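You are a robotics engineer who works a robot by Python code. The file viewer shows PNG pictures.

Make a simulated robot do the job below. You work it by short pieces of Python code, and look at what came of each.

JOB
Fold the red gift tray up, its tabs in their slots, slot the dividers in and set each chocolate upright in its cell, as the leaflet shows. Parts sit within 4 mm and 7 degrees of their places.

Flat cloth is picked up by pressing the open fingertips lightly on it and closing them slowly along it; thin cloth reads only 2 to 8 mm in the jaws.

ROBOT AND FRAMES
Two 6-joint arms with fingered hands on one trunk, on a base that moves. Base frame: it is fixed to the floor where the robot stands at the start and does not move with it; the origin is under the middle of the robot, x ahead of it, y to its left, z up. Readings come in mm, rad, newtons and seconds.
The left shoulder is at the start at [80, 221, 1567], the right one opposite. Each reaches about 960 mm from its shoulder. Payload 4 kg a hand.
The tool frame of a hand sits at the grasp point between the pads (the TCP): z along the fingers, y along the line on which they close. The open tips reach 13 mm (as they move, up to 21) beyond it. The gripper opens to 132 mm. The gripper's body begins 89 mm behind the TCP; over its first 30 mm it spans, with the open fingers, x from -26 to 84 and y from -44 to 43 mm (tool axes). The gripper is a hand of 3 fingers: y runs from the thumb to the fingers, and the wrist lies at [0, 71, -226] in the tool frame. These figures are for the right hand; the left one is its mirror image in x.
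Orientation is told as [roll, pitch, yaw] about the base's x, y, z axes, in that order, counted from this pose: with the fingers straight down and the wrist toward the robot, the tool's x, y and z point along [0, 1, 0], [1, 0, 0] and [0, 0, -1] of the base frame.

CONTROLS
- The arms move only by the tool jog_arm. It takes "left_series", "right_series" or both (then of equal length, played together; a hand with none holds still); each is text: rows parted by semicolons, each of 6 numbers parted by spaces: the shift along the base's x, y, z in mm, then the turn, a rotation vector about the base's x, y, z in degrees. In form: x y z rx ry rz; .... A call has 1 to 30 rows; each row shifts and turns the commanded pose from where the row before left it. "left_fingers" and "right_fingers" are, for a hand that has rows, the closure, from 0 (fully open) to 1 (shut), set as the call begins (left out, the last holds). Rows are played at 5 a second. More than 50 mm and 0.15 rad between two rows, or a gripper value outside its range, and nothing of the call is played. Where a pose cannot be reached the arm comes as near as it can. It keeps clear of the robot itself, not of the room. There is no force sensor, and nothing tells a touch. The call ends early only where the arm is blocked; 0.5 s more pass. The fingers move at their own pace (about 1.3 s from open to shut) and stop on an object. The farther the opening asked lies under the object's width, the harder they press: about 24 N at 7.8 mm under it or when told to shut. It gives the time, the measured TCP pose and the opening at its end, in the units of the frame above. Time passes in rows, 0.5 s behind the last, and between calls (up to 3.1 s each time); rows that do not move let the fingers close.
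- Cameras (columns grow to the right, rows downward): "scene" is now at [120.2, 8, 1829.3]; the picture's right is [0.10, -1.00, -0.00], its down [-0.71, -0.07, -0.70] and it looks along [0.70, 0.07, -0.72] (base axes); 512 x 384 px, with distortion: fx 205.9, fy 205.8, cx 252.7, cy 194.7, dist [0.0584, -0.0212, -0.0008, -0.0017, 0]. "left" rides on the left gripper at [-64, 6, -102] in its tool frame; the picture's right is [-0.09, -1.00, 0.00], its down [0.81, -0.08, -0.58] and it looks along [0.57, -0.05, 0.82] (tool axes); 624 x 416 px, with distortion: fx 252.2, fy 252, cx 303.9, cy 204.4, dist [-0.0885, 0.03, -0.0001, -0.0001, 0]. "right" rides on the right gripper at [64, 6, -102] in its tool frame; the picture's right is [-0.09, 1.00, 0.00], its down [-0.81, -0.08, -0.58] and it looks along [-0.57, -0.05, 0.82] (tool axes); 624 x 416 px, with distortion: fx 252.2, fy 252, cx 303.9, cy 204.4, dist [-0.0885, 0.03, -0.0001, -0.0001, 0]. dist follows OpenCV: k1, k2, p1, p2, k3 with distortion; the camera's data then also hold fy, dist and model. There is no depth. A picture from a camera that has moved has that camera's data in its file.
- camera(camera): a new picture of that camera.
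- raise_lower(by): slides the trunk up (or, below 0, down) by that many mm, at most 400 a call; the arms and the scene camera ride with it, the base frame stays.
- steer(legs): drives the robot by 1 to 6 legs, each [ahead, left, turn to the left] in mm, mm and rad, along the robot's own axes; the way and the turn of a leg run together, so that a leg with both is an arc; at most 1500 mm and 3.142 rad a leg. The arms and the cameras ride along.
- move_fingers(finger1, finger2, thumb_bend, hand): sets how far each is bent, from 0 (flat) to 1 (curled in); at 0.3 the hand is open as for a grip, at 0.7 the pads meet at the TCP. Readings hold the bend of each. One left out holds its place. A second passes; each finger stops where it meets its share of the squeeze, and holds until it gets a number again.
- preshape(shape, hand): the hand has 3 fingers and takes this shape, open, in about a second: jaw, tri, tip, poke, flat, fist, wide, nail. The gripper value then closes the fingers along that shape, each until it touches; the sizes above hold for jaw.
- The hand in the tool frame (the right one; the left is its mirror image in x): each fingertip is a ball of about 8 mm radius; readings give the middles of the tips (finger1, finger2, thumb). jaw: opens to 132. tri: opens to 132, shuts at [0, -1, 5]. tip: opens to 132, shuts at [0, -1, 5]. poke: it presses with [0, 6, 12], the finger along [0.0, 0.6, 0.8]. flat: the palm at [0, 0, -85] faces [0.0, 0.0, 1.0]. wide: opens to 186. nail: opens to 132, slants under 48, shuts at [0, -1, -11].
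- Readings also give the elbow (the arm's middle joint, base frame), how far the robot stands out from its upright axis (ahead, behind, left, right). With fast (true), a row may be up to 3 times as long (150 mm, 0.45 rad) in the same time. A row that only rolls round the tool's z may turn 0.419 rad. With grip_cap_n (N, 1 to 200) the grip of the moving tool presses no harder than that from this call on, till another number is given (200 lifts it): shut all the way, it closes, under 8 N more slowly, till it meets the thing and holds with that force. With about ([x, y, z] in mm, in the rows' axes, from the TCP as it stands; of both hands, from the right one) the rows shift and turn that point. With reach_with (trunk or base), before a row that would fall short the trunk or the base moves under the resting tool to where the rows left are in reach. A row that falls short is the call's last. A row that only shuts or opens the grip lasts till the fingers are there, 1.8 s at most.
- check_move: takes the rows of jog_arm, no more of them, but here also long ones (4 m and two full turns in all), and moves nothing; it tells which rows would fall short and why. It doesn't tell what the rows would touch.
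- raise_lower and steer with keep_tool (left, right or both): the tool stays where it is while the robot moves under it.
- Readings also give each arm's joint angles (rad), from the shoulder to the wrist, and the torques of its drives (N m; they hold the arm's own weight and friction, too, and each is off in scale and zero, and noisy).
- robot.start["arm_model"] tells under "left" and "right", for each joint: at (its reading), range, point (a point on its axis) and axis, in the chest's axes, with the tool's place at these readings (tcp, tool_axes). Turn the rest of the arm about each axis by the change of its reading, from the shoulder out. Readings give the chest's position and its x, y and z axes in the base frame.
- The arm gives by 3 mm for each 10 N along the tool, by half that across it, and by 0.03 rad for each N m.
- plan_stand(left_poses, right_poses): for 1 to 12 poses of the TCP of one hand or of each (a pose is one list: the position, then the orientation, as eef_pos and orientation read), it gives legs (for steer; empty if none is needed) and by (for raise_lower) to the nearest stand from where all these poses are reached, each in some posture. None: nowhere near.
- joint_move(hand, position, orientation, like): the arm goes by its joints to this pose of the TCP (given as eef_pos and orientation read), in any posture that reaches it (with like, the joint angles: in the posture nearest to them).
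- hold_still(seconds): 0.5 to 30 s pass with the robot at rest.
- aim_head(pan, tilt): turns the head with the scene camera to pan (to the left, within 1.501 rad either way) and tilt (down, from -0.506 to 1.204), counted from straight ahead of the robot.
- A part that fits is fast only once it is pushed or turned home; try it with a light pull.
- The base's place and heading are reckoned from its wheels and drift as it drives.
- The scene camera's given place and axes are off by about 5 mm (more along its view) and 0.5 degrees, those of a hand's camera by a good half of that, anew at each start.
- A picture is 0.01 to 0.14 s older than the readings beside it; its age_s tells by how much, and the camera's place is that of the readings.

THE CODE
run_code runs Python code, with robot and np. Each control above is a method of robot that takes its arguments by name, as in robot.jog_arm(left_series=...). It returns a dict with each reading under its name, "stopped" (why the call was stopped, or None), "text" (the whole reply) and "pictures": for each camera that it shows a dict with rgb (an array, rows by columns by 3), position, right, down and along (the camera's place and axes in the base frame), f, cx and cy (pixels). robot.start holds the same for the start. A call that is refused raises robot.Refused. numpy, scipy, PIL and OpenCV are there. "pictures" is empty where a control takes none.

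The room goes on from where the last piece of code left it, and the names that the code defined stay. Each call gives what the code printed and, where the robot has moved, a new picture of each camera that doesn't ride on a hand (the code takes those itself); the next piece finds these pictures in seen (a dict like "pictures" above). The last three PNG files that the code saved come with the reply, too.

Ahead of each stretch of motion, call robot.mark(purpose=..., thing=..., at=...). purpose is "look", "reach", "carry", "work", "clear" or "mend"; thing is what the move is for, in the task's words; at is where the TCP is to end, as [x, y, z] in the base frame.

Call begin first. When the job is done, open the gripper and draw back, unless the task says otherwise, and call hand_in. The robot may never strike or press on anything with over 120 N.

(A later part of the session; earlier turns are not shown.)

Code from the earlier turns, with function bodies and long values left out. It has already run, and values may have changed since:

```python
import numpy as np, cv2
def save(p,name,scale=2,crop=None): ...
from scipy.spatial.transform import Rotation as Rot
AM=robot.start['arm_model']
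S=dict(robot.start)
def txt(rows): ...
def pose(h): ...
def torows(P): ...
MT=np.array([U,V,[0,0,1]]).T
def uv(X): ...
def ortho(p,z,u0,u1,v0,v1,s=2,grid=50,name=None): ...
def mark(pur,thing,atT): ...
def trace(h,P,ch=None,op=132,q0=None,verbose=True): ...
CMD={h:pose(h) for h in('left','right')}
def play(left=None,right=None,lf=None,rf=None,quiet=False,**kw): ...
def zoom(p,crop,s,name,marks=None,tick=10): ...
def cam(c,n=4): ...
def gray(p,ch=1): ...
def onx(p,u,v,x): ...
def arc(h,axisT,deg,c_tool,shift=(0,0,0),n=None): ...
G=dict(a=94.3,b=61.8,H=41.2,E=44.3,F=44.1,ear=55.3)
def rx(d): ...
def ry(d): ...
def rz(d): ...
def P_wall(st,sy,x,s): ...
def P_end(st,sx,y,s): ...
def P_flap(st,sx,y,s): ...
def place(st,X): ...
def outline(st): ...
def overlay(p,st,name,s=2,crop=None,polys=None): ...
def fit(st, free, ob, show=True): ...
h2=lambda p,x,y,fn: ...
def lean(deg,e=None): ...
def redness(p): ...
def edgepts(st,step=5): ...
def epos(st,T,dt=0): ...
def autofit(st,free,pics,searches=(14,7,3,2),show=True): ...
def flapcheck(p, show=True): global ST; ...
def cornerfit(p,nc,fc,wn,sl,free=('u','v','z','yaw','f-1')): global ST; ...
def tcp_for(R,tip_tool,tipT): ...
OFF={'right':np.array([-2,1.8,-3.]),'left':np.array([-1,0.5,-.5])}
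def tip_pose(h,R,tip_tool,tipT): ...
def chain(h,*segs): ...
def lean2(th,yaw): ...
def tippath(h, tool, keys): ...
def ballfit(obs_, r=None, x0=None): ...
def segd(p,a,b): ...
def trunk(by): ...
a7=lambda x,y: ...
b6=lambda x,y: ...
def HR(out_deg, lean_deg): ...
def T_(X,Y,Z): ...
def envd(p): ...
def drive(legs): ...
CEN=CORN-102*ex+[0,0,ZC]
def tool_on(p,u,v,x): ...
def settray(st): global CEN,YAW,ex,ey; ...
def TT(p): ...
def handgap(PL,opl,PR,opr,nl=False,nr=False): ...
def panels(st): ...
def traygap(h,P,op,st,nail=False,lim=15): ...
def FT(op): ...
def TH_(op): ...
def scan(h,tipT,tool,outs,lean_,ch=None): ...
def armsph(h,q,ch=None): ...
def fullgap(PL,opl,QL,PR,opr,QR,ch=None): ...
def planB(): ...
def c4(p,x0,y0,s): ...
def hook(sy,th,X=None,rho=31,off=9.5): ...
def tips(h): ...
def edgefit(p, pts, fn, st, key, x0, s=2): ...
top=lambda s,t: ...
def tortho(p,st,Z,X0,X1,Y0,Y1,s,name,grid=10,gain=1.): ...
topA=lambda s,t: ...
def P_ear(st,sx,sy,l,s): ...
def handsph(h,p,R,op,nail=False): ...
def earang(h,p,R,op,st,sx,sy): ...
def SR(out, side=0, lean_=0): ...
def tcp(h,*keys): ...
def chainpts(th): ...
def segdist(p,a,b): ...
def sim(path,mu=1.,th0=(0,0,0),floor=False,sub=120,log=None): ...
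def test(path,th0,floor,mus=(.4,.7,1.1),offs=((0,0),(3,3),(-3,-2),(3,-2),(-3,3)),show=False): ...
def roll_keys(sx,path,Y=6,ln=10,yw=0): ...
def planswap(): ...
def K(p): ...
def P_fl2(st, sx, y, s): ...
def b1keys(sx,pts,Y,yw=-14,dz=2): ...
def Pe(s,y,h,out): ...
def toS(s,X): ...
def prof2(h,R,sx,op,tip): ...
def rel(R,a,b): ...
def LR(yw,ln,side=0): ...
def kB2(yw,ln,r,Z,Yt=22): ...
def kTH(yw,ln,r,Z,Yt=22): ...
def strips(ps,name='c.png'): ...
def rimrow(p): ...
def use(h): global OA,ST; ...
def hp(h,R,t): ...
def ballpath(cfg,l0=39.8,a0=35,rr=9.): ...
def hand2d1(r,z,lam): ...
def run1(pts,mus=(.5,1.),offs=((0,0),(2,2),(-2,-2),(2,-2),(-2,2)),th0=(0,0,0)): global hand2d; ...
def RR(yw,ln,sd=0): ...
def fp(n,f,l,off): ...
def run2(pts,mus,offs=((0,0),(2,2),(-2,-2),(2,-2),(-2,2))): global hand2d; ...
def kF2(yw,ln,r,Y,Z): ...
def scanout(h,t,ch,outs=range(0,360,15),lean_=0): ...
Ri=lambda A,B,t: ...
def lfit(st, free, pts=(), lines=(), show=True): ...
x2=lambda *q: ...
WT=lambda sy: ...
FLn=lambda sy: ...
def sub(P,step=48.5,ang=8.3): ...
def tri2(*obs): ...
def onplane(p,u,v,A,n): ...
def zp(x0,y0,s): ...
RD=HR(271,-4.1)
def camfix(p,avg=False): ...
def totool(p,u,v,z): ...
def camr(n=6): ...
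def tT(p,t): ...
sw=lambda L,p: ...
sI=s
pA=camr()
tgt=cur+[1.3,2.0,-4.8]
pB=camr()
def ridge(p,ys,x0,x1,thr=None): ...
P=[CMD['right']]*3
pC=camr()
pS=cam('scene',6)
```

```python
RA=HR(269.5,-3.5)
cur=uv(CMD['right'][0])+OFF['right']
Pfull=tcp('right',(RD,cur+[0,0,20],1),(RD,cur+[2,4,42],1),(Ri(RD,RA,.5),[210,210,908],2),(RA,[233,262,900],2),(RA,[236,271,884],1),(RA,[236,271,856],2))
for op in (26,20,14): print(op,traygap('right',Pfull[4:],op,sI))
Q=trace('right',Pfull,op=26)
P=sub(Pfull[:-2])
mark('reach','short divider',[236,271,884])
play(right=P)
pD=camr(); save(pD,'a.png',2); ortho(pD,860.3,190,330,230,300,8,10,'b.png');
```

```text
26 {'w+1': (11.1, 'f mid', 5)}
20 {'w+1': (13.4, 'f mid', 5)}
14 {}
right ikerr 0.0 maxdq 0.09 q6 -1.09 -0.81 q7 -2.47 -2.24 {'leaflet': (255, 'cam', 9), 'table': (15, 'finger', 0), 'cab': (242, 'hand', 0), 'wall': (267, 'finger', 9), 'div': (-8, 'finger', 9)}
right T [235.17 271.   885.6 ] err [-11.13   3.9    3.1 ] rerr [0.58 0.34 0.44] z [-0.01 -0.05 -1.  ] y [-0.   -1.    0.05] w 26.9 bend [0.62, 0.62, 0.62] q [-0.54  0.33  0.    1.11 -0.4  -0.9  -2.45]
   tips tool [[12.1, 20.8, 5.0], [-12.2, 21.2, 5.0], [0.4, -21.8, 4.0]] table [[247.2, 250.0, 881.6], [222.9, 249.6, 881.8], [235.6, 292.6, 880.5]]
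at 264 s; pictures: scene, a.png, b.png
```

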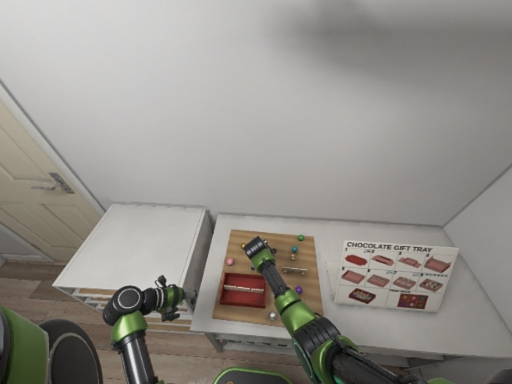

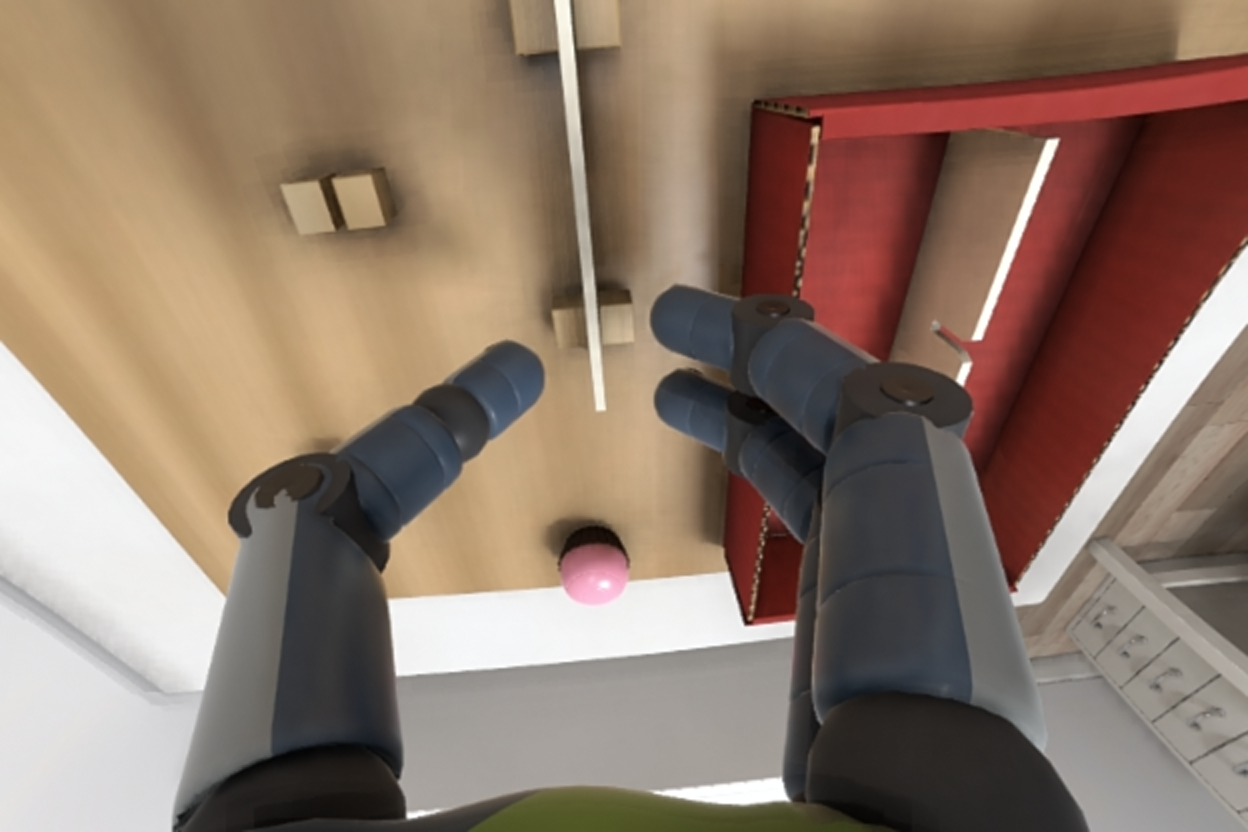

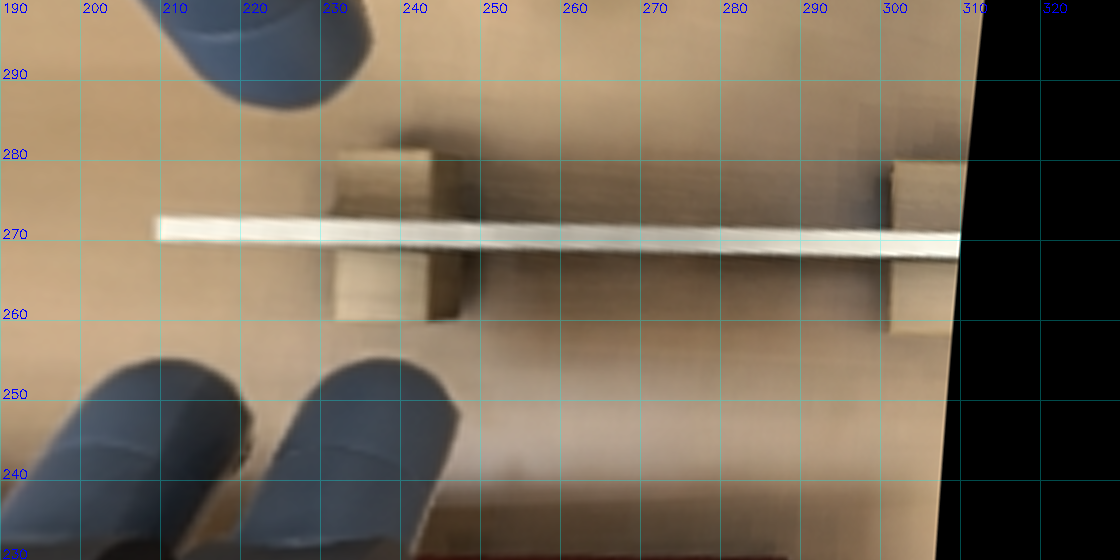

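```python
print(uv(pD['P0']))
RA=HR(270,-4.1)
d=np.array([236.3,271.6,855.8])-uv(pD['P0'])
cur=uv(CMD['right'][0])+OFF['right']; tgtA=cur+d; print(d,tgtA)
mark('reach','short divider',[236.3,271.6,856])
play(right=tcp('right',(RA,cur+[d[0],d[1],-14],1),(RA,tgtA,2)),rf=1-18/132)
pE=camr(); save(pE,'a.png',2)
print(uv(pE['P0']))
rr=ridge(pE,[5,30,60,90,115,150,200,225],262,325); print([totool(pE,x,y,-4.2).tolist() for y,x,wd in rr],rr[:,2].round(1))
```

```text
[235.53 271.56 884.68]
[  0.77   0.04 -28.88] [236.77 271.04 855.12]
right T [238.77 271.74 854.7 ] err [-8.3   4.6   1.08] rerr [0.78 0.29 0.4 ] z [-0.   -0.06 -1.  ] y [ 0.01 -1.    0.06] w 18.5 bend [0.65, 0.66, 0.65] q [-0.53  0.36  0.    0.97 -0.42 -0.8  -2.41]
   tips tool [[11.9, 16.9, 4.4], [-12.0, 14.7, 5.1], [0.0, -16.4, 2.5]] table [[250.8, 254.7, 851.2], [226.9, 256.7, 850.5], [238.6, 288.0, 851.3]]
[237.85 271.98 854.02]
[[70.33, 3.2, -4.2], [63.64, 3.02, -4.2], [54.82, 2.82, -4.2], [45.05, 2.53, -4.2], [36.06, 2.28, -4.2], [21.86, 1.88, -4.2], [-2.82, 1.11, -4.2], [-17.88, 0.74, -4.2]] [ 9.6 10.   9.2  8.6  8.5  7.5  6.4  6.5]
at 265 s; pictures: scene, a.png
```

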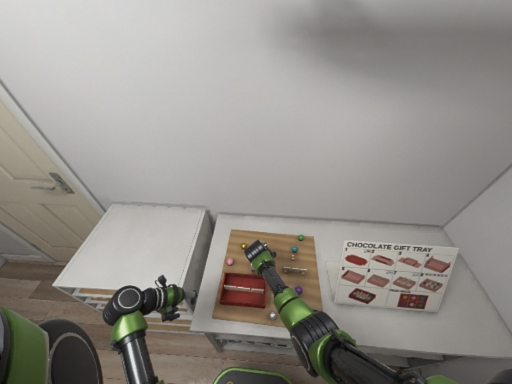

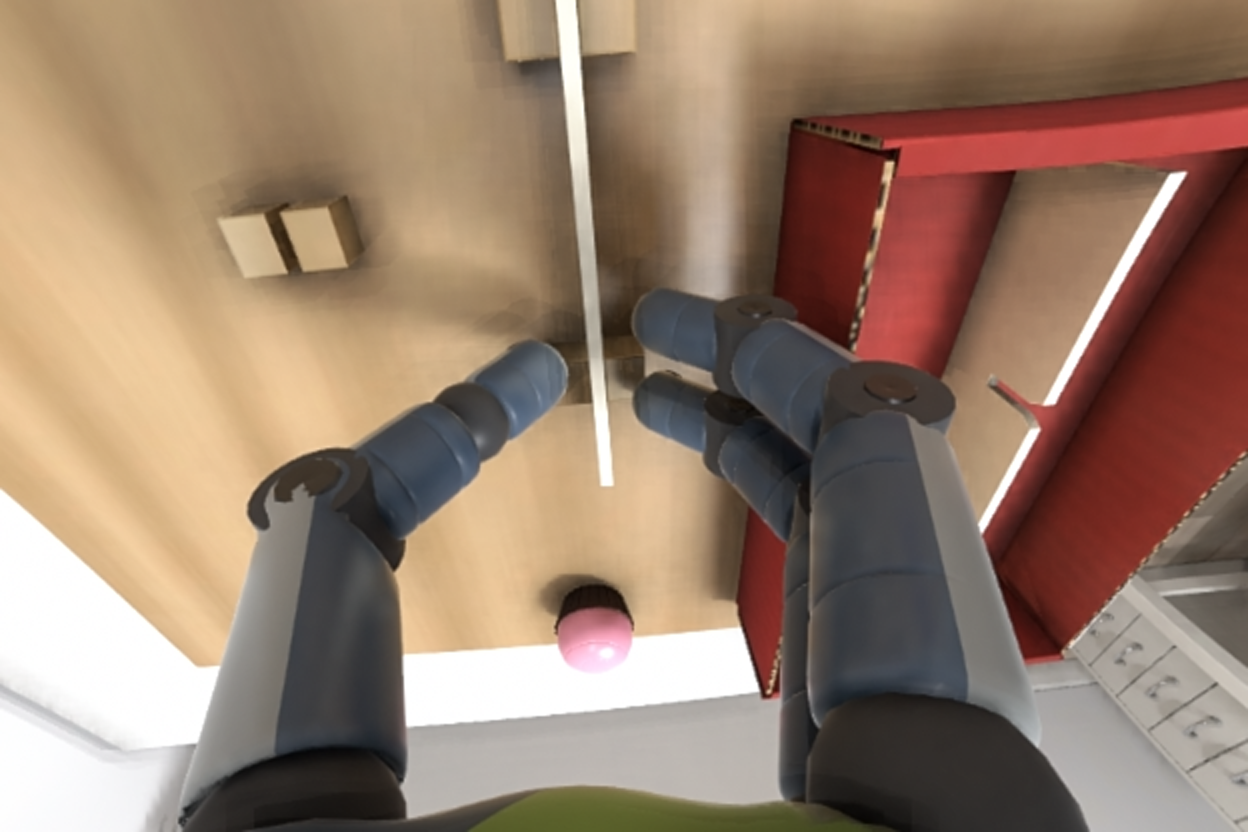

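```python
mark('carry','short divider',tgtA+[0,0,20])
play(right=[CMD['right']]*2,rf=1,grip_cap_n=12)
pF=camr()
rr=ridge(pF,[5,30,60,90,115,150,200,225],262,325); print([totool(pF,x,y,-5).tolist() for y,x,wd in rr],rr[:,2].round(1))
play(right=tcp('right',(RA,tgtA+[0,0,6],1),(RA,tgtA+[0,0,20],1)))
pG=camr(); save(pG,'a.png',2)
rr=ridge(pG,[5,30,60,90,115,150,200,225],262,325); print([totool(pG,x,y,-5).tolist() for y,x,wd in rr],rr[:,2].round(1))
```

```text
right T [238.33 271.49 854.7 ] err [-8.74  4.36  1.08] rerr [0.78 0.29 0.4 ] z [-0.   -0.06 -1.  ] y [ 0.01 -1.    0.06] w 1.6 bend [0.7, 0.7, 0.73] q [-0.54  0.36  0.    0.97 -0.42 -0.8  -2.41]
   tips tool [[12.1, 7.8, 4.8], [-11.6, 7.3, 5.0], [-0.3, -8.4, 2.7]] table [[250.5, 263.5, 850.3], [226.8, 263.8, 850.2], [238.0, 279.7, 851.5]]
[[70.21, 3.81, -5.0], [63.57, 3.61, -5.0], [54.83, 3.37, -5.0], [45.16, 2.99, -5.0], [36.23, 2.81, -5.0], [22.17, 2.24, -5.0], [-2.34, 1.76, -5.0], [-17.26, 1.27, -5.0]] [10.3 10.   9.5  9.1  8.5  8.9  6.7  6.6]
right T [237.19 269.84 875.  ] err [-9.88  2.7   1.38] rerr [0.78 0.29 0.4 ] z [-0.   -0.06 -1.  ] y [ 0.01 -1.    0.06] w 1.6 bend [0.7, 0.71, 0.73] q [-0.54  0.33  0.    1.07 -0.39 -0.87 -2.45]
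   tips tool [[12.1, 7.8, 4.8], [-11.6, 7.3, 5.0], [-0.3, -8.4, 2.7]] table [[249.3, 261.9, 870.6], [225.6, 262.2, 870.5], [236.8, 278.1, 871.8]]
[[70.18, 4.19, -5.0], [63.55, 3.86, -5.0], [54.8, 3.69, -5.0], [45.16, 2.98, -5.0], [36.23, 2.8, -5.0], [22.17, 2.2, -5.0], [-2.36, 2.03, -5.0], [-17.28, 1.54, -5.0]] [ 9.9 10.8  9.3 10.8  9.9 10.2  6.9  6.2]
at 268 s; pictures: scene, a.png
```

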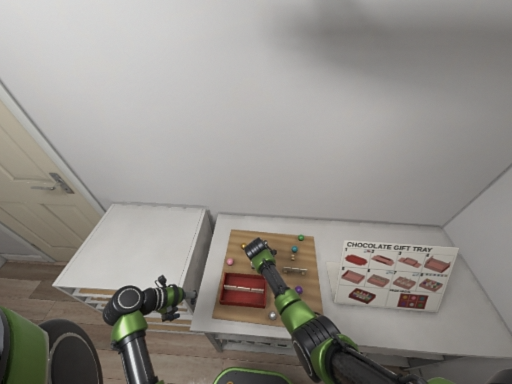

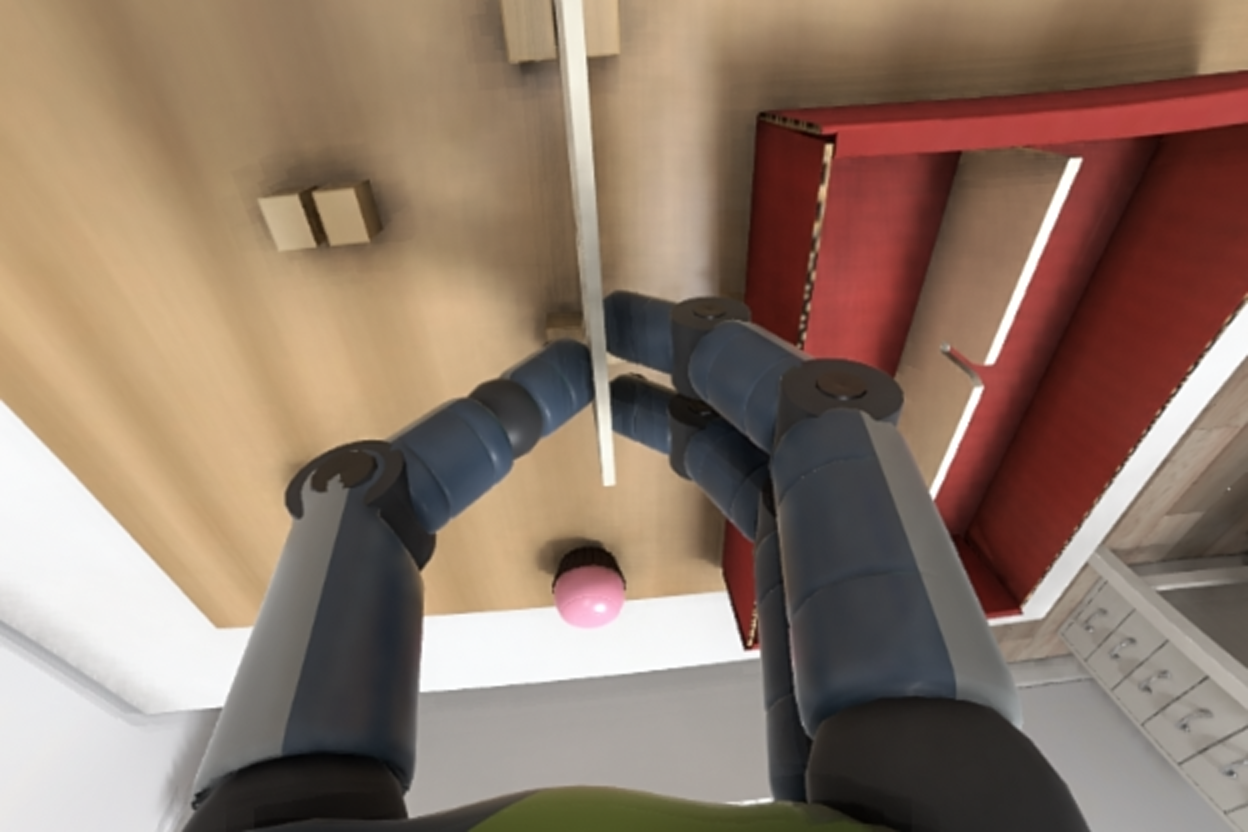

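```python
def gz(p,crop,s,name,gain=1.0,gam=1.0):
    q=dict(p); im=p['rgb'].astype(float); x0,y0,x1,y1=crop; m=np.median(im[y0:y1,x0:x1],(0,1)); q['rgb']=np.clip(255*(np.clip((im-m)*gain+m,0,255)/255)**gam,0,255).astype(np.uint8); zoom(q,crop,s,name)
gz(pG,(255,0,335,130),8,'a.png',1.5); gz(pG,(260,120,340,250),8,'b.png',1.5)
np.set_printoptions(linewidth=200)
for y in (10,40,70,100,140,160): print(y, pG['rgb'][y,274:304,2])
```

```text
10 [124 118  79  30 102 142 142 161 213 224 223 223 222 222 223 223 221 195 150 141 140 140 140 140 140 139 141 142 144 146]
40 [ 93  93  95  99 101  98 100 138 143 148 190 224 228 227 227 226 224 222 223 192  88  71  78  79  81  85  88  90  94  98]
70 [ 82  82  81  80  80  81  82  80  81 103 134 142 152 190 207 207 206 206 205 205 206 181 104  78  82  82  82  85  88  91]
100 [ 77  74  73  71  72  71  72  72  74  77  76  77  99 125 128 148 169 171 171 171 171 171 172 159  91  79  80  82  84  86]
140 [ 62  62  62  58  57  60  58  57  58  56  56  58  60  58  52  59 108 122 126 138 143 142 141 142 140 137 110  80  76  78]
160 [ 36  37  39  40  40  41  41  40  39  38  38  39  38  38  38  38  44  69  96 113 119 133 139 139 137 136 139 136  65  41]
at 268 s; pictures: a.png, b.png
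```

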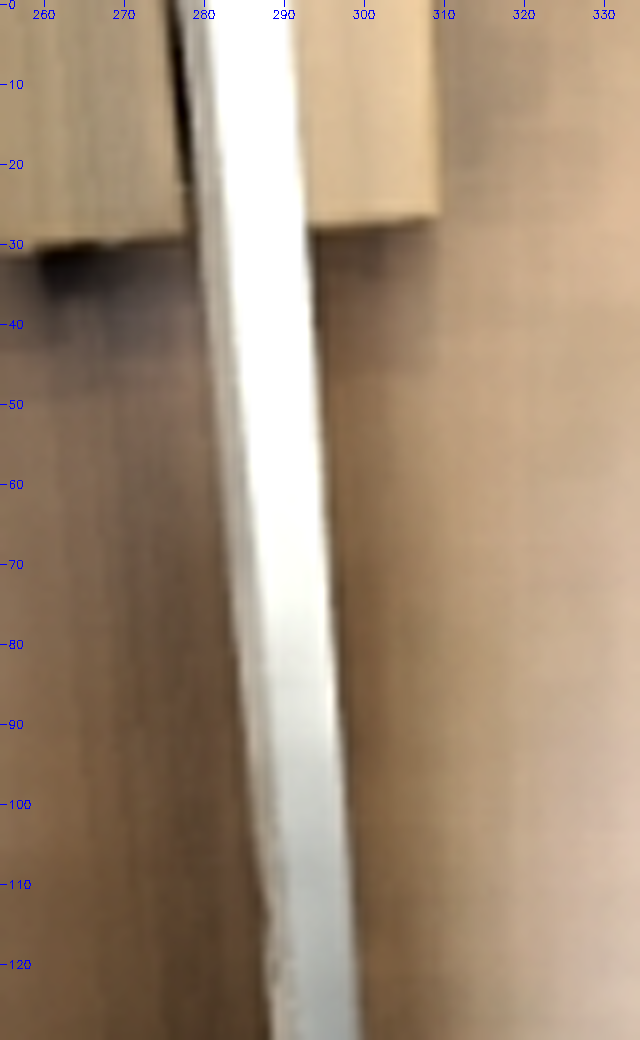

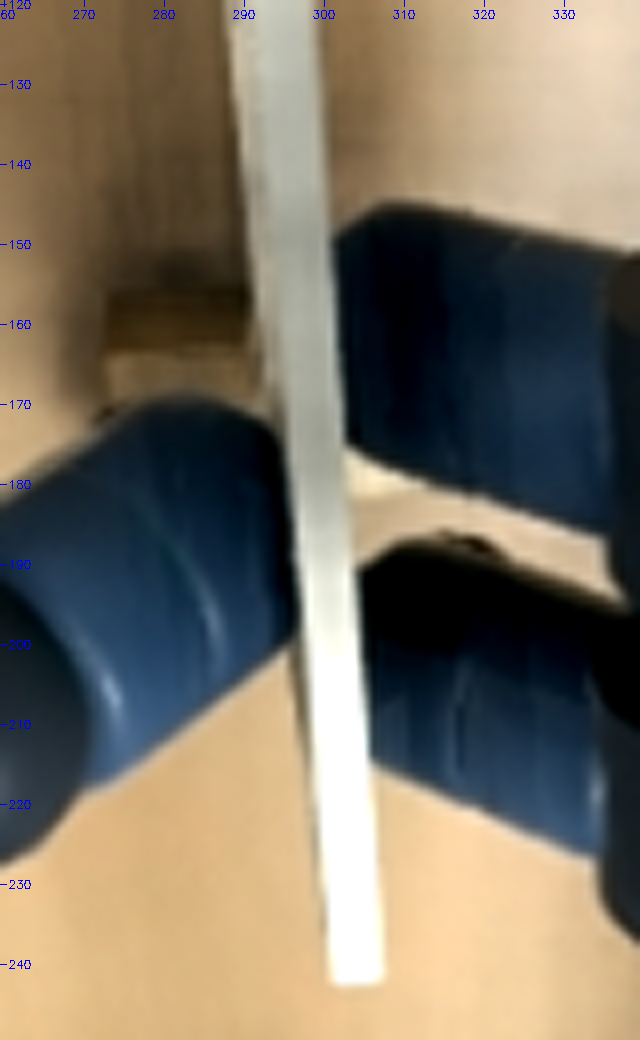

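```python
for y,bl,tl_,tr in ((10,278.0,281.3,291.4),(40,280.4,283.8,293.4),(70,283.1,286.7,295.5),(100,286.1,289.1,297.7)):
    print(totool(pG,bl,y,30.5),totool(pG,tl_,y,-5),totool(pG,tr,y,-5))
print('end',totool(pG,304.3,242.4,-5),'slot',totool(pG,288,110,30.5),totool(pG,288,125,30.5))
print('E end', totool(pE,303.3,242.5,-5), tT(pE,totool(pE,303.3,242.5,-5))+CEN*[0,0,1])
```

```text
[71.66 -1.11 30.5 ] [69.04  2.66 -5.  ] [68.74  5.76 -5.  ]
[60.46 -1.6  30.5 ] [60.87  2.38 -5.  ] [60.58  5.49 -5.  ]
[48.06 -2.01 30.5 ] [51.82  2.21 -5.  ] [51.54  5.22 -5.  ]
[34.28 -2.32 30.5 ] [41.79  1.84 -5.  ] [41.5   4.95 -5.  ]
end [-29.09   1.12  -5.  ] slot [29.3  -1.97 30.5 ] [21.59 -2.92 30.5 ]
E end [-29.12   0.6   -5.  ] [ 16.26 112.05 859.19]
at 268 s; pictures: none, as the robot has not moved
```

```python
def plateR(slope,tilt,yawT):
    a=np.array([1,slope,0.]); d=np.array([0,-tilt,1.]); d/=np.linalg.norm(d); a-=d*(a@d); a/=np.linalg.norm(a); Mt=np.stack([a,np.cross(d,a),d],1)
    y=np.radians(yawT); A=-np.array([-np.sin(y),np.cos(y),0]); D=np.array([0,0,-1.]); Md=np.stack([A,np.cross(D,A),D],1)
    return MT@Md@Mt.T
RI1=plateR(.031,.114,-0.8); print(MT.T@RI1)
slotA=np.array([28.05,-1.1,30.5])
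hov=T_(-31.4,0.7,49); tc=hov-MT.T@RI1@slotA; print(hov,tc)
cur=uv(CMD['right'][0])+OFF['right']
P=tcp('right',(RA,cur+[0,0,22],1),(Ri(RA,RI1,.14),cur+[-6,-6,38],2),(Ri(RA,RI1,.93),tc+[4,6,10],9),(RI1,tc,2))
P=sub(P); print(len(P)); Q=trace('right',P,op=2); print(np.array(AM['right']['range']).round(2)); print(Q[[0,-1]].round(2))
print(robot.check_move(right_series=txt(torows(P)))['text'])
print(fullgap([pose('left')],44,[np.array(S['left_joint angles'])],P,2,Q))
Pd=tcp('right',(RI1,tc,3),(RI1,tc-[0,0,48],2)); Qd=trace('right',Pd[3:],op=2,q0=Q[-1]); print(traygap('right',Pd[3:],26,sI))
```

```text
[[ 0.02 -0.99 -0.11]
 [-1.   -0.02 -0.  ]
 [ 0.    0.11 -0.99]]
[160.09 160.54 873.43] [161.98 188.62 903.86]
15
right ikerr 0.0 maxdq 0.16 q6 -1.81 -0.87 q7 -2.5 -0.88 {'leaflet': (254, 'cam', 1), 'table': (35, 'finger', 0), 'cab': (219, 'finger', 14), 'wall': (266, 'finger', 1), 'div': (-1, 'finger', 0)}
[[-1.87  1.87]
 [-1.15  2.16]
 [ 0.    0.  ]
 [ 0.03  2.57]
 [-2.86  2.86]
 [-2.01  2.01]
 [-3.    3.  ]]
[[-0.52  0.34  0.    1.06 -0.38 -0.87 -2.47]
 [-0.74  0.47  0.    0.95 -0.44 -1.81 -0.88]]
every row is in reach
right fingertips at the last pose, as now bent (base frame): [[789.0, 75.0, 898.0], [801.0, 96.0, 898.0], [808.0, 78.0, 899.0]]
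(118.0, 'thumb prox', 'fore', 14)
right ikerr 0.0 maxdq 0.16 q6 -1.81 -1.62 q7 -0.88 -0.79 {'leaflet': (357, 'finger', 2), 'table': (15, 'finger', 2), 'cab': (207, 'finger', 2), 'wall': (352, 'fore', 0), 'div': (56, 'finger', 2)}
{'w+1': (10.2, 'f tip', 2)}
at 268 s; pictures: scene
```

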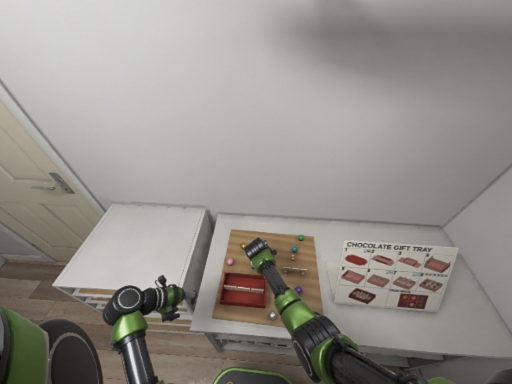

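```python
mark('carry','short divider',tc)
play(right=P)
pH=camr(); overlay(pH,sI,'a.png',2); zoom(pH,(245,70,345,170),9,'b.png'); print(uv(pH['P0']), tT(pH,slotA))
```

```text
right T [162.49 187.35 900.7 ] err [-9.79  2.63 -1.66] rerr [ 0.31 -1.    0.72] z [-0.1  0.  -1. ] y [-0.99 -0.03  0.1 ] w 1.2 bend [0.7, 0.71, 0.72] q [-0.76  0.5   0.    0.91 -0.46 -1.8  -0.86]
   tips tool [[12.1, 7.8, 4.8], [-12.4, 6.0, 4.7], [-0.3, -8.4, 2.7]] table [[154.6, 175.0, 896.6], [155.7, 199.6, 896.7], [170.6, 187.9, 897.2]]
[162.3  187.51 900.07] [-30.23  -0.25  45.03]
at 271 s; pictures: scene, a.png, b.png
```

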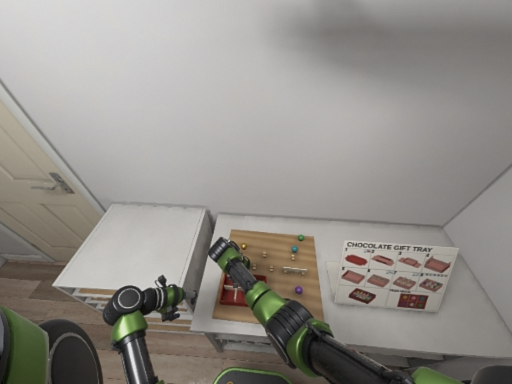

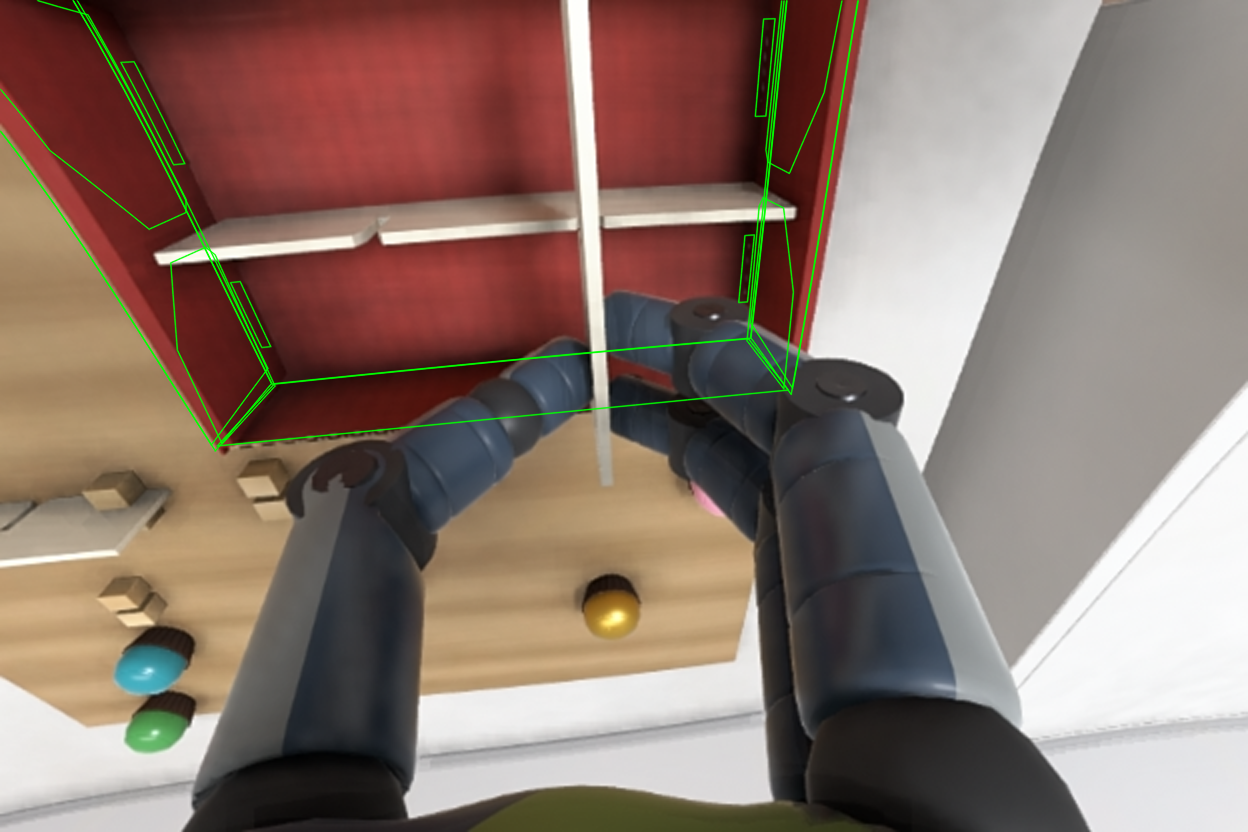

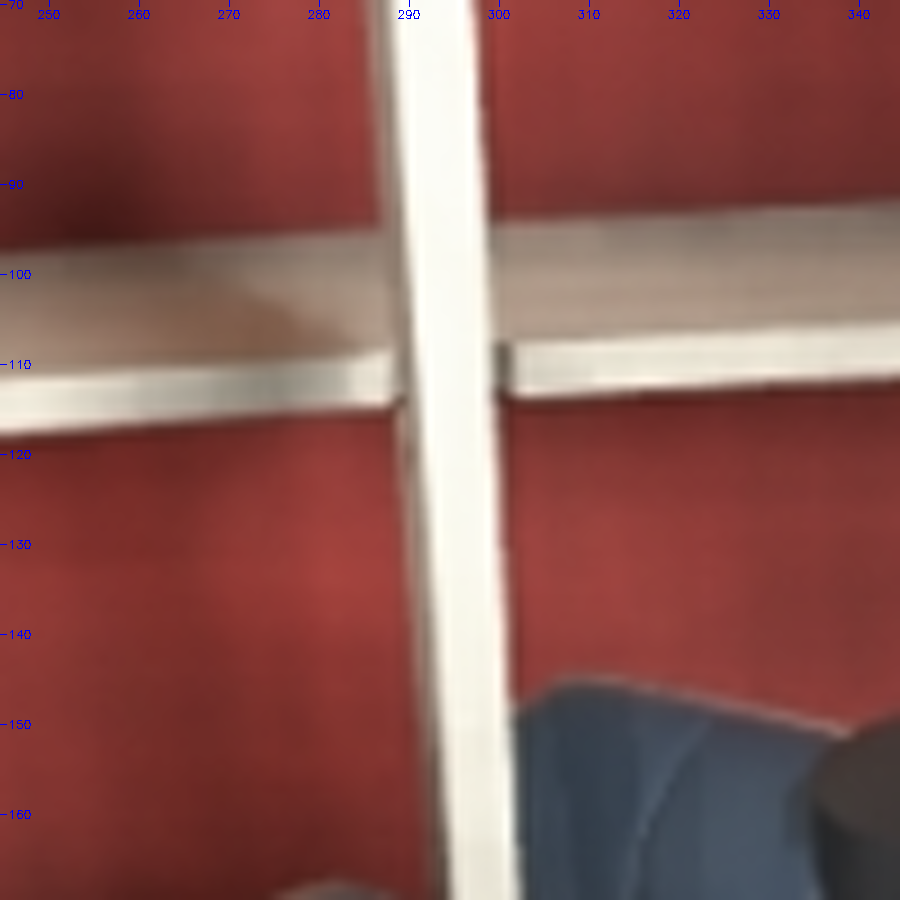

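```python
gz(pH,(68,100,128,140),12,'a.png'); gz(pH,(360,85,420,125),12,'b.png'); gz(pH,(160,95,220,135),12,'c.png')
for y in (10,40,70,85,130,140): print(y, pH['rgb'][y,276:306,2])
```

```text
10 [ 49  51  52  52  66 117 132 141 198 249 251 251 251 251 251 252 252 248 156  65  50  51  50  50  50  50  50  49  50  50]
40 [ 65  64  64  65  65  67  75 102 123 131 202 248 249 249 249 250 250 250 249 209 107  64  62  61  61  60  59  58  58  58]
70 [ 65  64  63  62  62  62  62  63  66  88 113 120 178 241 245 244 245 246 247 247 246 161  73  59  62  62  60  60  59  59]
85 [ 54  56  56  55  54  54  55  56  56  59  79 111 122 189 244 245 246 246 246 244 244 240 130  57  53  54  55  55  55  54]
130 [ 54  56  57  58  60  60  60  60  59  60  60  60  61  70 108 116 161 233 240 238 239 239 241 239 155  72  60  62  64  63]
140 [ 49  49  49  50  52  54  54  54  54  55  55  56  58  56  70 106 115 180 232 234 234 235 233 234 220 118  56  57  60  59]
at 271 s; pictures: a.png, b.png, c.png
```

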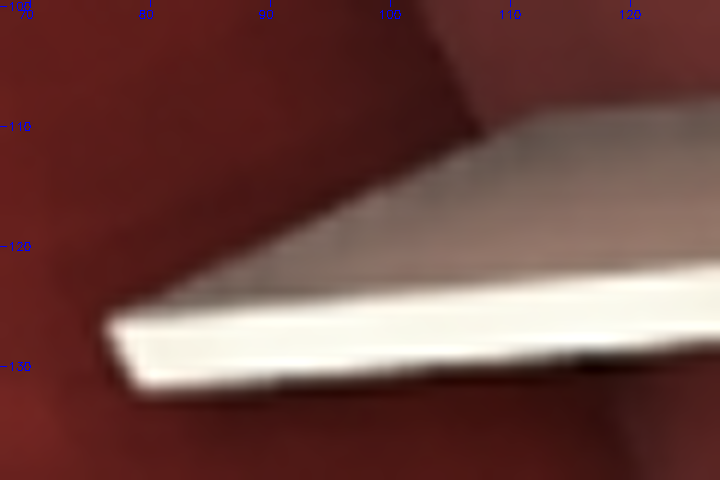

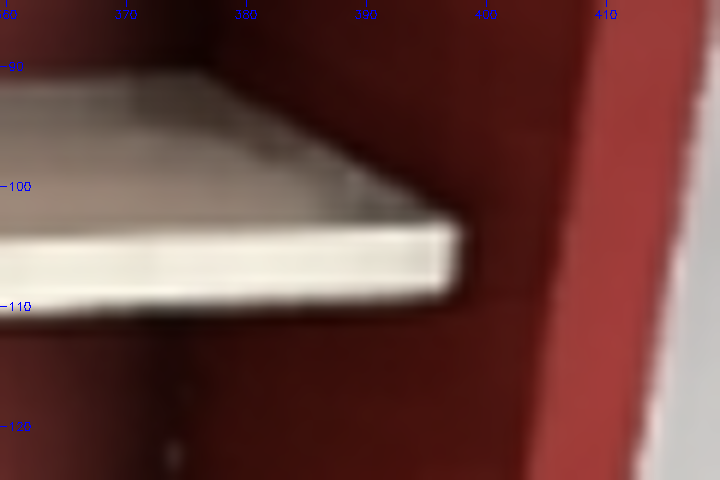

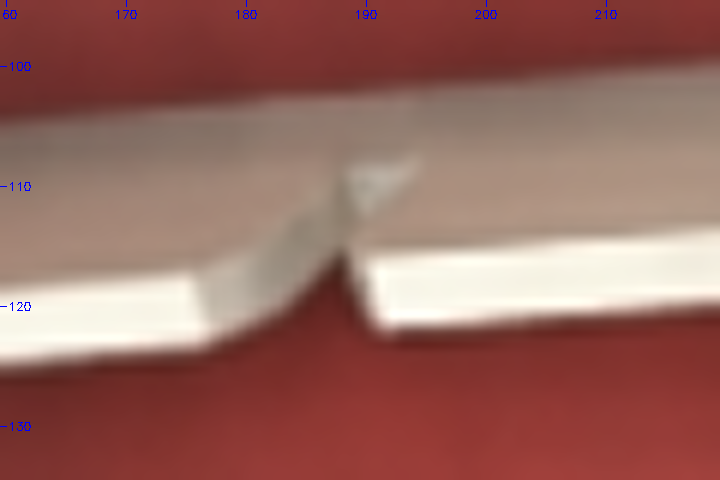

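```python
UP=np.array([0,0,1.])
def oz(p,x,y,z): return onplane(p,x,y,[0,0,z],UP)
tops=[(77.7,129.1),(176.3,120.5),(190.5,119.0),(288.3,111.7),(301.4,110.7),(397.2,106.0)]
for z in (859,860,861,862):
    X=np.array([TT(oz(pH,x,y,z))[:2] for x,y in tops]); print(z,X.round(1).tolist(),'len',(X[0,0]-X[-1,0]).round(1))
for z in (824,825,826): print(z,[TT(oz(pH,x,y,z))[:2].round(1).tolist() for x,y in ((112.3,108.8),(376,90.3))])
pl=[]
for y,bl,tl_,tr in ((10,280.4,283.9,294.0),(40,282.6,285.9,295.7),(70,285.0,288.0,297.1),(130,289.4,292.2,300.1)):
    b=totool(pH,bl,y,30.5); a=totool(pH,tl_,y,-5); c=totool(pH,tr,y,-5); print(b,a,c,'|',tT(pH,b+[0,1.55,0]).round(1),tT(pH,(a+c)/2).round(1))
e=totool(pH,304,242.4,-5); print(e,tT(pH,e))
# rim
for x,y in ((112,222.5),(150,219),(190,215.5)): print('far rim',TT(oz(pH,x,y,866.5)).round(1))
```

```text
859 [[86.4, 0.1], [31.7, 1.2], [23.9, 1.2], [-29.6, 2.1], [-36.9, 2.1], [-91.8, 3.1]] len 178.2
860 [[85.6, -0.1], [31.3, 0.9], [23.5, 0.9], [-29.6, 1.9], [-36.8, 1.9], [-91.4, 2.8]] len 177.0
861 [[84.8, -0.4], [30.9, 0.7], [23.1, 0.7], [-29.6, 1.6], [-36.7, 1.6], [-90.9, 2.6]] len 175.7
862 [[84.0, -0.6], [30.5, 0.4], [22.8, 0.4], [-29.6, 1.3], [-36.6, 1.4], [-90.5, 2.3]] len 174.5
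824 [[85.1, -1.8], [-91.2, 1.1]]
825 [[84.5, -2.0], [-90.8, 0.9]]
826 [[83.9, -2.2], [-90.5, 0.7]]
[71.56 -0.1  30.5 ] [68.96  3.46 -5.  ] [68.67  6.56 -5.  ] | [-31.1 -43.8  45.1] [-31.4 -41.3  80.7]
[60.37 -0.63 30.5 ] [60.8   3.06 -5.  ] [60.51  6.23 -5.  ] | [-31.  -32.6  45.1] [-31.3 -33.1  80.7]
[47.98 -1.12 30.5 ] [51.77  2.66 -5.  ] [51.49  5.76 -5.  ] | [-31.  -20.2  45.1] [-31.2 -24.1  80.8]
[18.85 -2.51 30.5 ] [30.54  1.7  -5.  ] [30.26  4.73 -5.  ] | [-30.7   8.9  45.1] [-31.   -2.8  80.8]
[-29.08   0.97  -5.  ] [-31.    56.7   80.86]
far rim [92.1 59.5 42.1]
far rim [66.4 59.7 42.1]
far rim [39.9 60.  42.1]
at 271 s; pictures: none, as the robot has not moved
```

```python
gz(pH,(95,165,215,240),9,'a.png',1.3,.8); gz(pH,(345,120,425,200),10,'b.png',1.3,.7)
overlay(pG,sI,'c.png',2)
print(G)
```

```text
{'a': 96.2, 'b': 61.2, 'H': 41.5, 'E': 42.1, 'F': 44.2, 'ear': 55.3, 'ae': 94.0}
at 271 s; pictures: a.png, b.png, c.png
```

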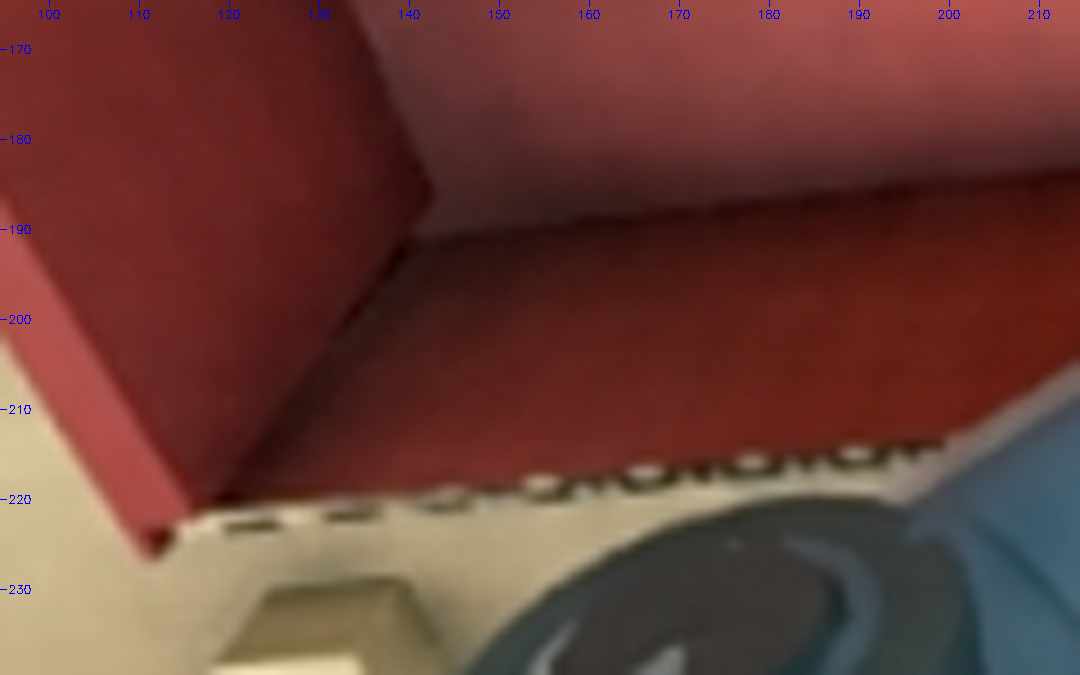

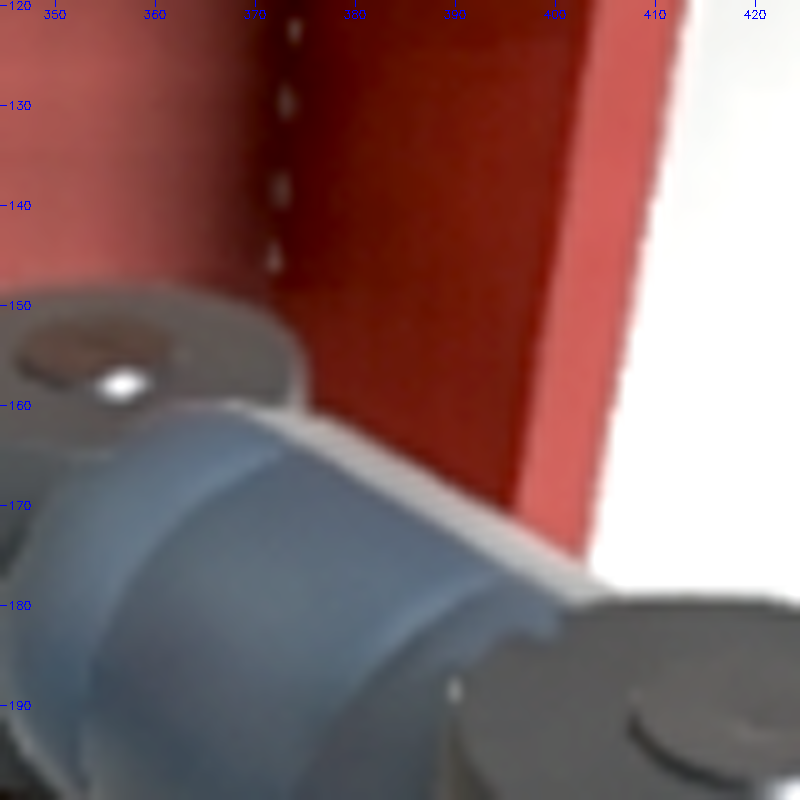

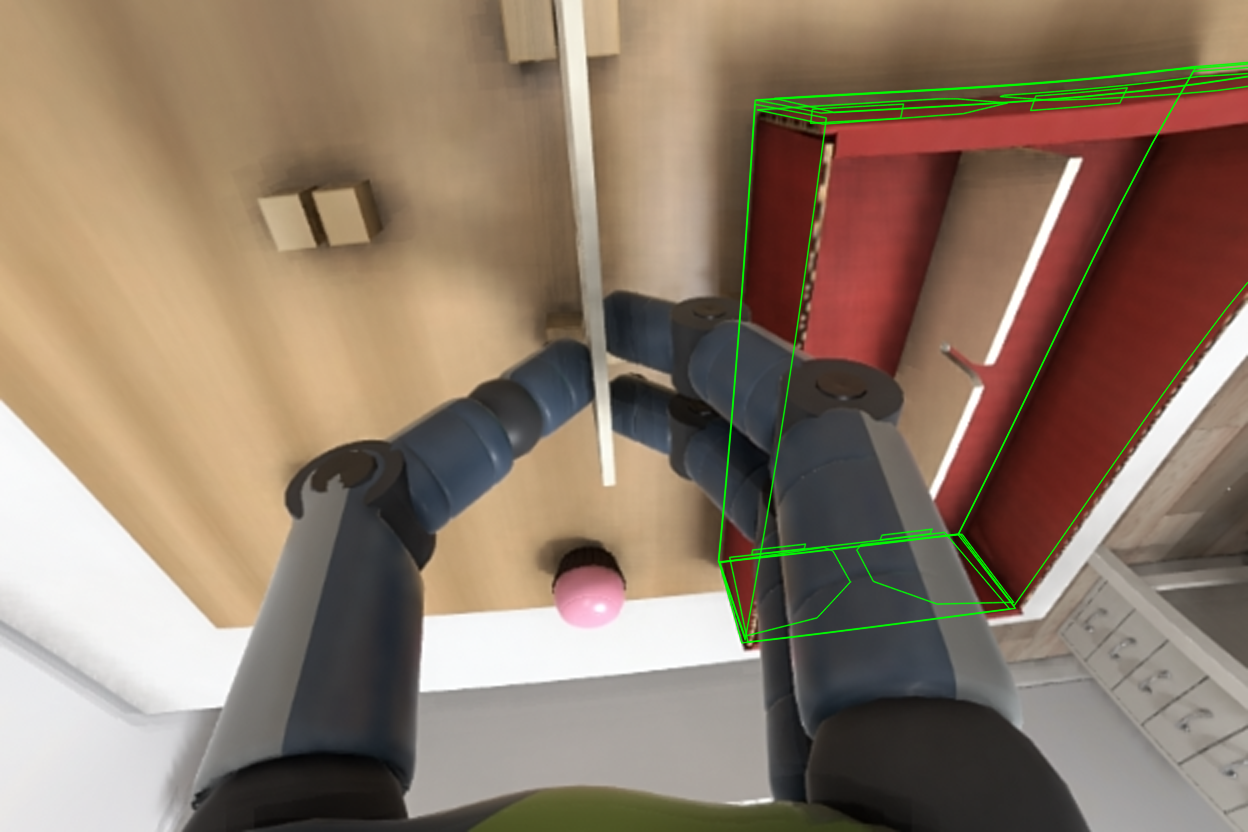

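```python
for z in (825.4,826.5): print('floor/far wall',z,[TT(oz(pH,x,y,z)).round(1).tolist() for x,y in ((142,190.9),(170,188),(210,183.6))])
for z in (866,867.5): print('far rim inner',z,[TT(oz(pH,x,y,z)).round(1).tolist() for x,y in ((122,220.6),(150,218),(190,213.8))])
for z in (867.5,869): print('left rim in/out',z,[TT(oz(pH,x,y,z)).round(1).tolist() for x,y in ((404,120),(396,170),(413,120),(403,175),(408.5,90),(418,90))])
for z in (867.5,869): print('right rim in/out',z,[TT(oz(pH,x,y,z)).round(1).tolist() for x,y in ((116.5,221),(95,186),(110,225.5),(95,202))])
# pG view: walls in Y
for z in (866,867.5): print('pG rims',z,[TT(oz(pG,x/2,y/2,z)).round(1).tolist() for x,y in ((825,180),(808,300),(1235,310),(1100,490))])
print('pG divider',[TT(oz(pG,x/2,y/2,861.5)).round(1).tolist() for x,y in ((1074,159),(990,362),(934,490))])
for z in (866,867.5): print('pC rims',z,[TT(oz(pC,x/2,y/2,z)).round(1).tolist() for x,y in ((165,82),(300,380),(425,635),(950,60),(885,335))])
print('pC divider',[TT(oz(pC,x/2,y/2,861.5)).round(1).tolist() for x,y in ((569,5),(585,238),(602,480),(611,615))])
```

```text
floor/far wall 825.4 [[90.1, 60.9, 1.0], [67.4, 60.9, 1.0], [35.5, 60.5, 1.0]]
floor/far wall 826.5 [[89.4, 60.3, 2.1], [66.9, 60.3, 2.1], [35.1, 59.9, 2.1]]
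far rim inner 866 [[85.3, 59.1, 41.6], [66.4, 59.2, 41.6], [39.7, 59.0, 41.6]]
far rim inner 867.5 [[84.1, 58.1, 43.1], [65.4, 58.2, 43.1], [39.0, 58.0, 43.1]]
left rim in/out 867.5 [[-93.1, 8.7, 43.1], [-93.2, 40.1, 43.1], [-98.4, 9.1, 43.1], [-98.5, 44.1, 43.1], [-93.0, -7.1, 43.1], [-98.3, -6.9, 43.1]]
left rim in/out 869 [[-92.3, 8.2, 44.6], [-92.5, 39.2, 44.6], [-97.6, 8.6, 44.6], [-97.7, 43.2, 44.6], [-92.2, -7.5, 44.6], [-97.5, -7.2, 44.6]]
right rim in/out 867.5 [[87.7, 58.0, 43.1], [88.0, 31.4, 43.1], [93.7, 61.0, 43.1], [93.7, 42.2, 43.1]]
right rim in/out 869 [[86.4, 56.9, 44.6], [86.7, 30.6, 44.6], [92.3, 60.0, 44.6], [92.4, 41.3, 44.6]]
pG rims 866 [[83.0, 57.6, 41.6], [55.6, 57.3, 41.6], [42.3, -63.5, 41.6], [-25.9, -63.1, 41.6]]
pG rims 867.5 [[83.3, 58.3, 43.1], [56.3, 58.0, 43.1], [43.2, -61.2, 43.1], [-24.1, -60.7, 43.1]]
pG divider [[83.2, -3.1, 37.1], [29.7, -2.8, 37.1], [-21.2, -2.0, 37.1]]
pC rims 866 [[62.5, 60.7, 41.6], [9.3, 61.3, 41.6], [-87.7, 61.9, 41.6], [57.7, -60.8, 41.6], [8.6, -62.0, 41.6]]
pC rims 867.5 [[62.5, 59.7, 43.1], [10.1, 60.2, 43.1], [-85.2, 60.8, 43.1], [57.8, -59.8, 43.1], [9.4, -61.0, 43.1]]
pC divider [[67.6, -1.1, 37.1], [31.7, -0.5, 37.1], [-29.9, 0.5, 37.1], [-91.2, 1.7, 37.1]]
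at 271 s; pictures: none, as the robot has not moved
```

```python
cur=uv(CMD['right'][0])+OFF['right']
dR=Rot.from_rotvec(MT@np.radians([0,0.2,-0.8])).as_matrix(); RI1b=dR@RI1
tool_c=cur+MT.T@RI1@slotA
P=tippath('right',slotA,[(RI1b,tool_c+[-2.2,0.5,-1.5],1),(RI1b,tool_c+[-2.2,0.6,-5.5],1)])
mark('work','short divider',uv(P[-1][0])+OFF['right'])
play(right=P)
pI_=camr(); save(pI_,'a.png',2); zoom(pI_,(245,70,345,170),9,'b.png'); print(uv(pI_['P0']), tT(pI_,slotA))
```

```text
right T [162.77 189.33 896.6 ] err [-7.81  4.04 -0.25] rerr [ 0.34 -0.8   0.36] z [-0.1   0.   -0.99] y [-0.99 -0.01  0.1 ] w 1.2 bend [0.7, 0.71, 0.72] q [-0.76  0.51  0.    0.88 -0.44 -1.79 -0.84]
   tips tool [[12.1, 7.8, 4.8], [-12.4, 6.0, 4.7], [-0.3, -8.4, 2.7]] table [[154.6, 177.2, 892.6], [156.2, 201.7, 892.6], [170.8, 189.7, 893.1]]
[162.34 189.38 896.39] [-30.94   1.63  41.37]
at 273 s; pictures: scene, a.png, b.png
```

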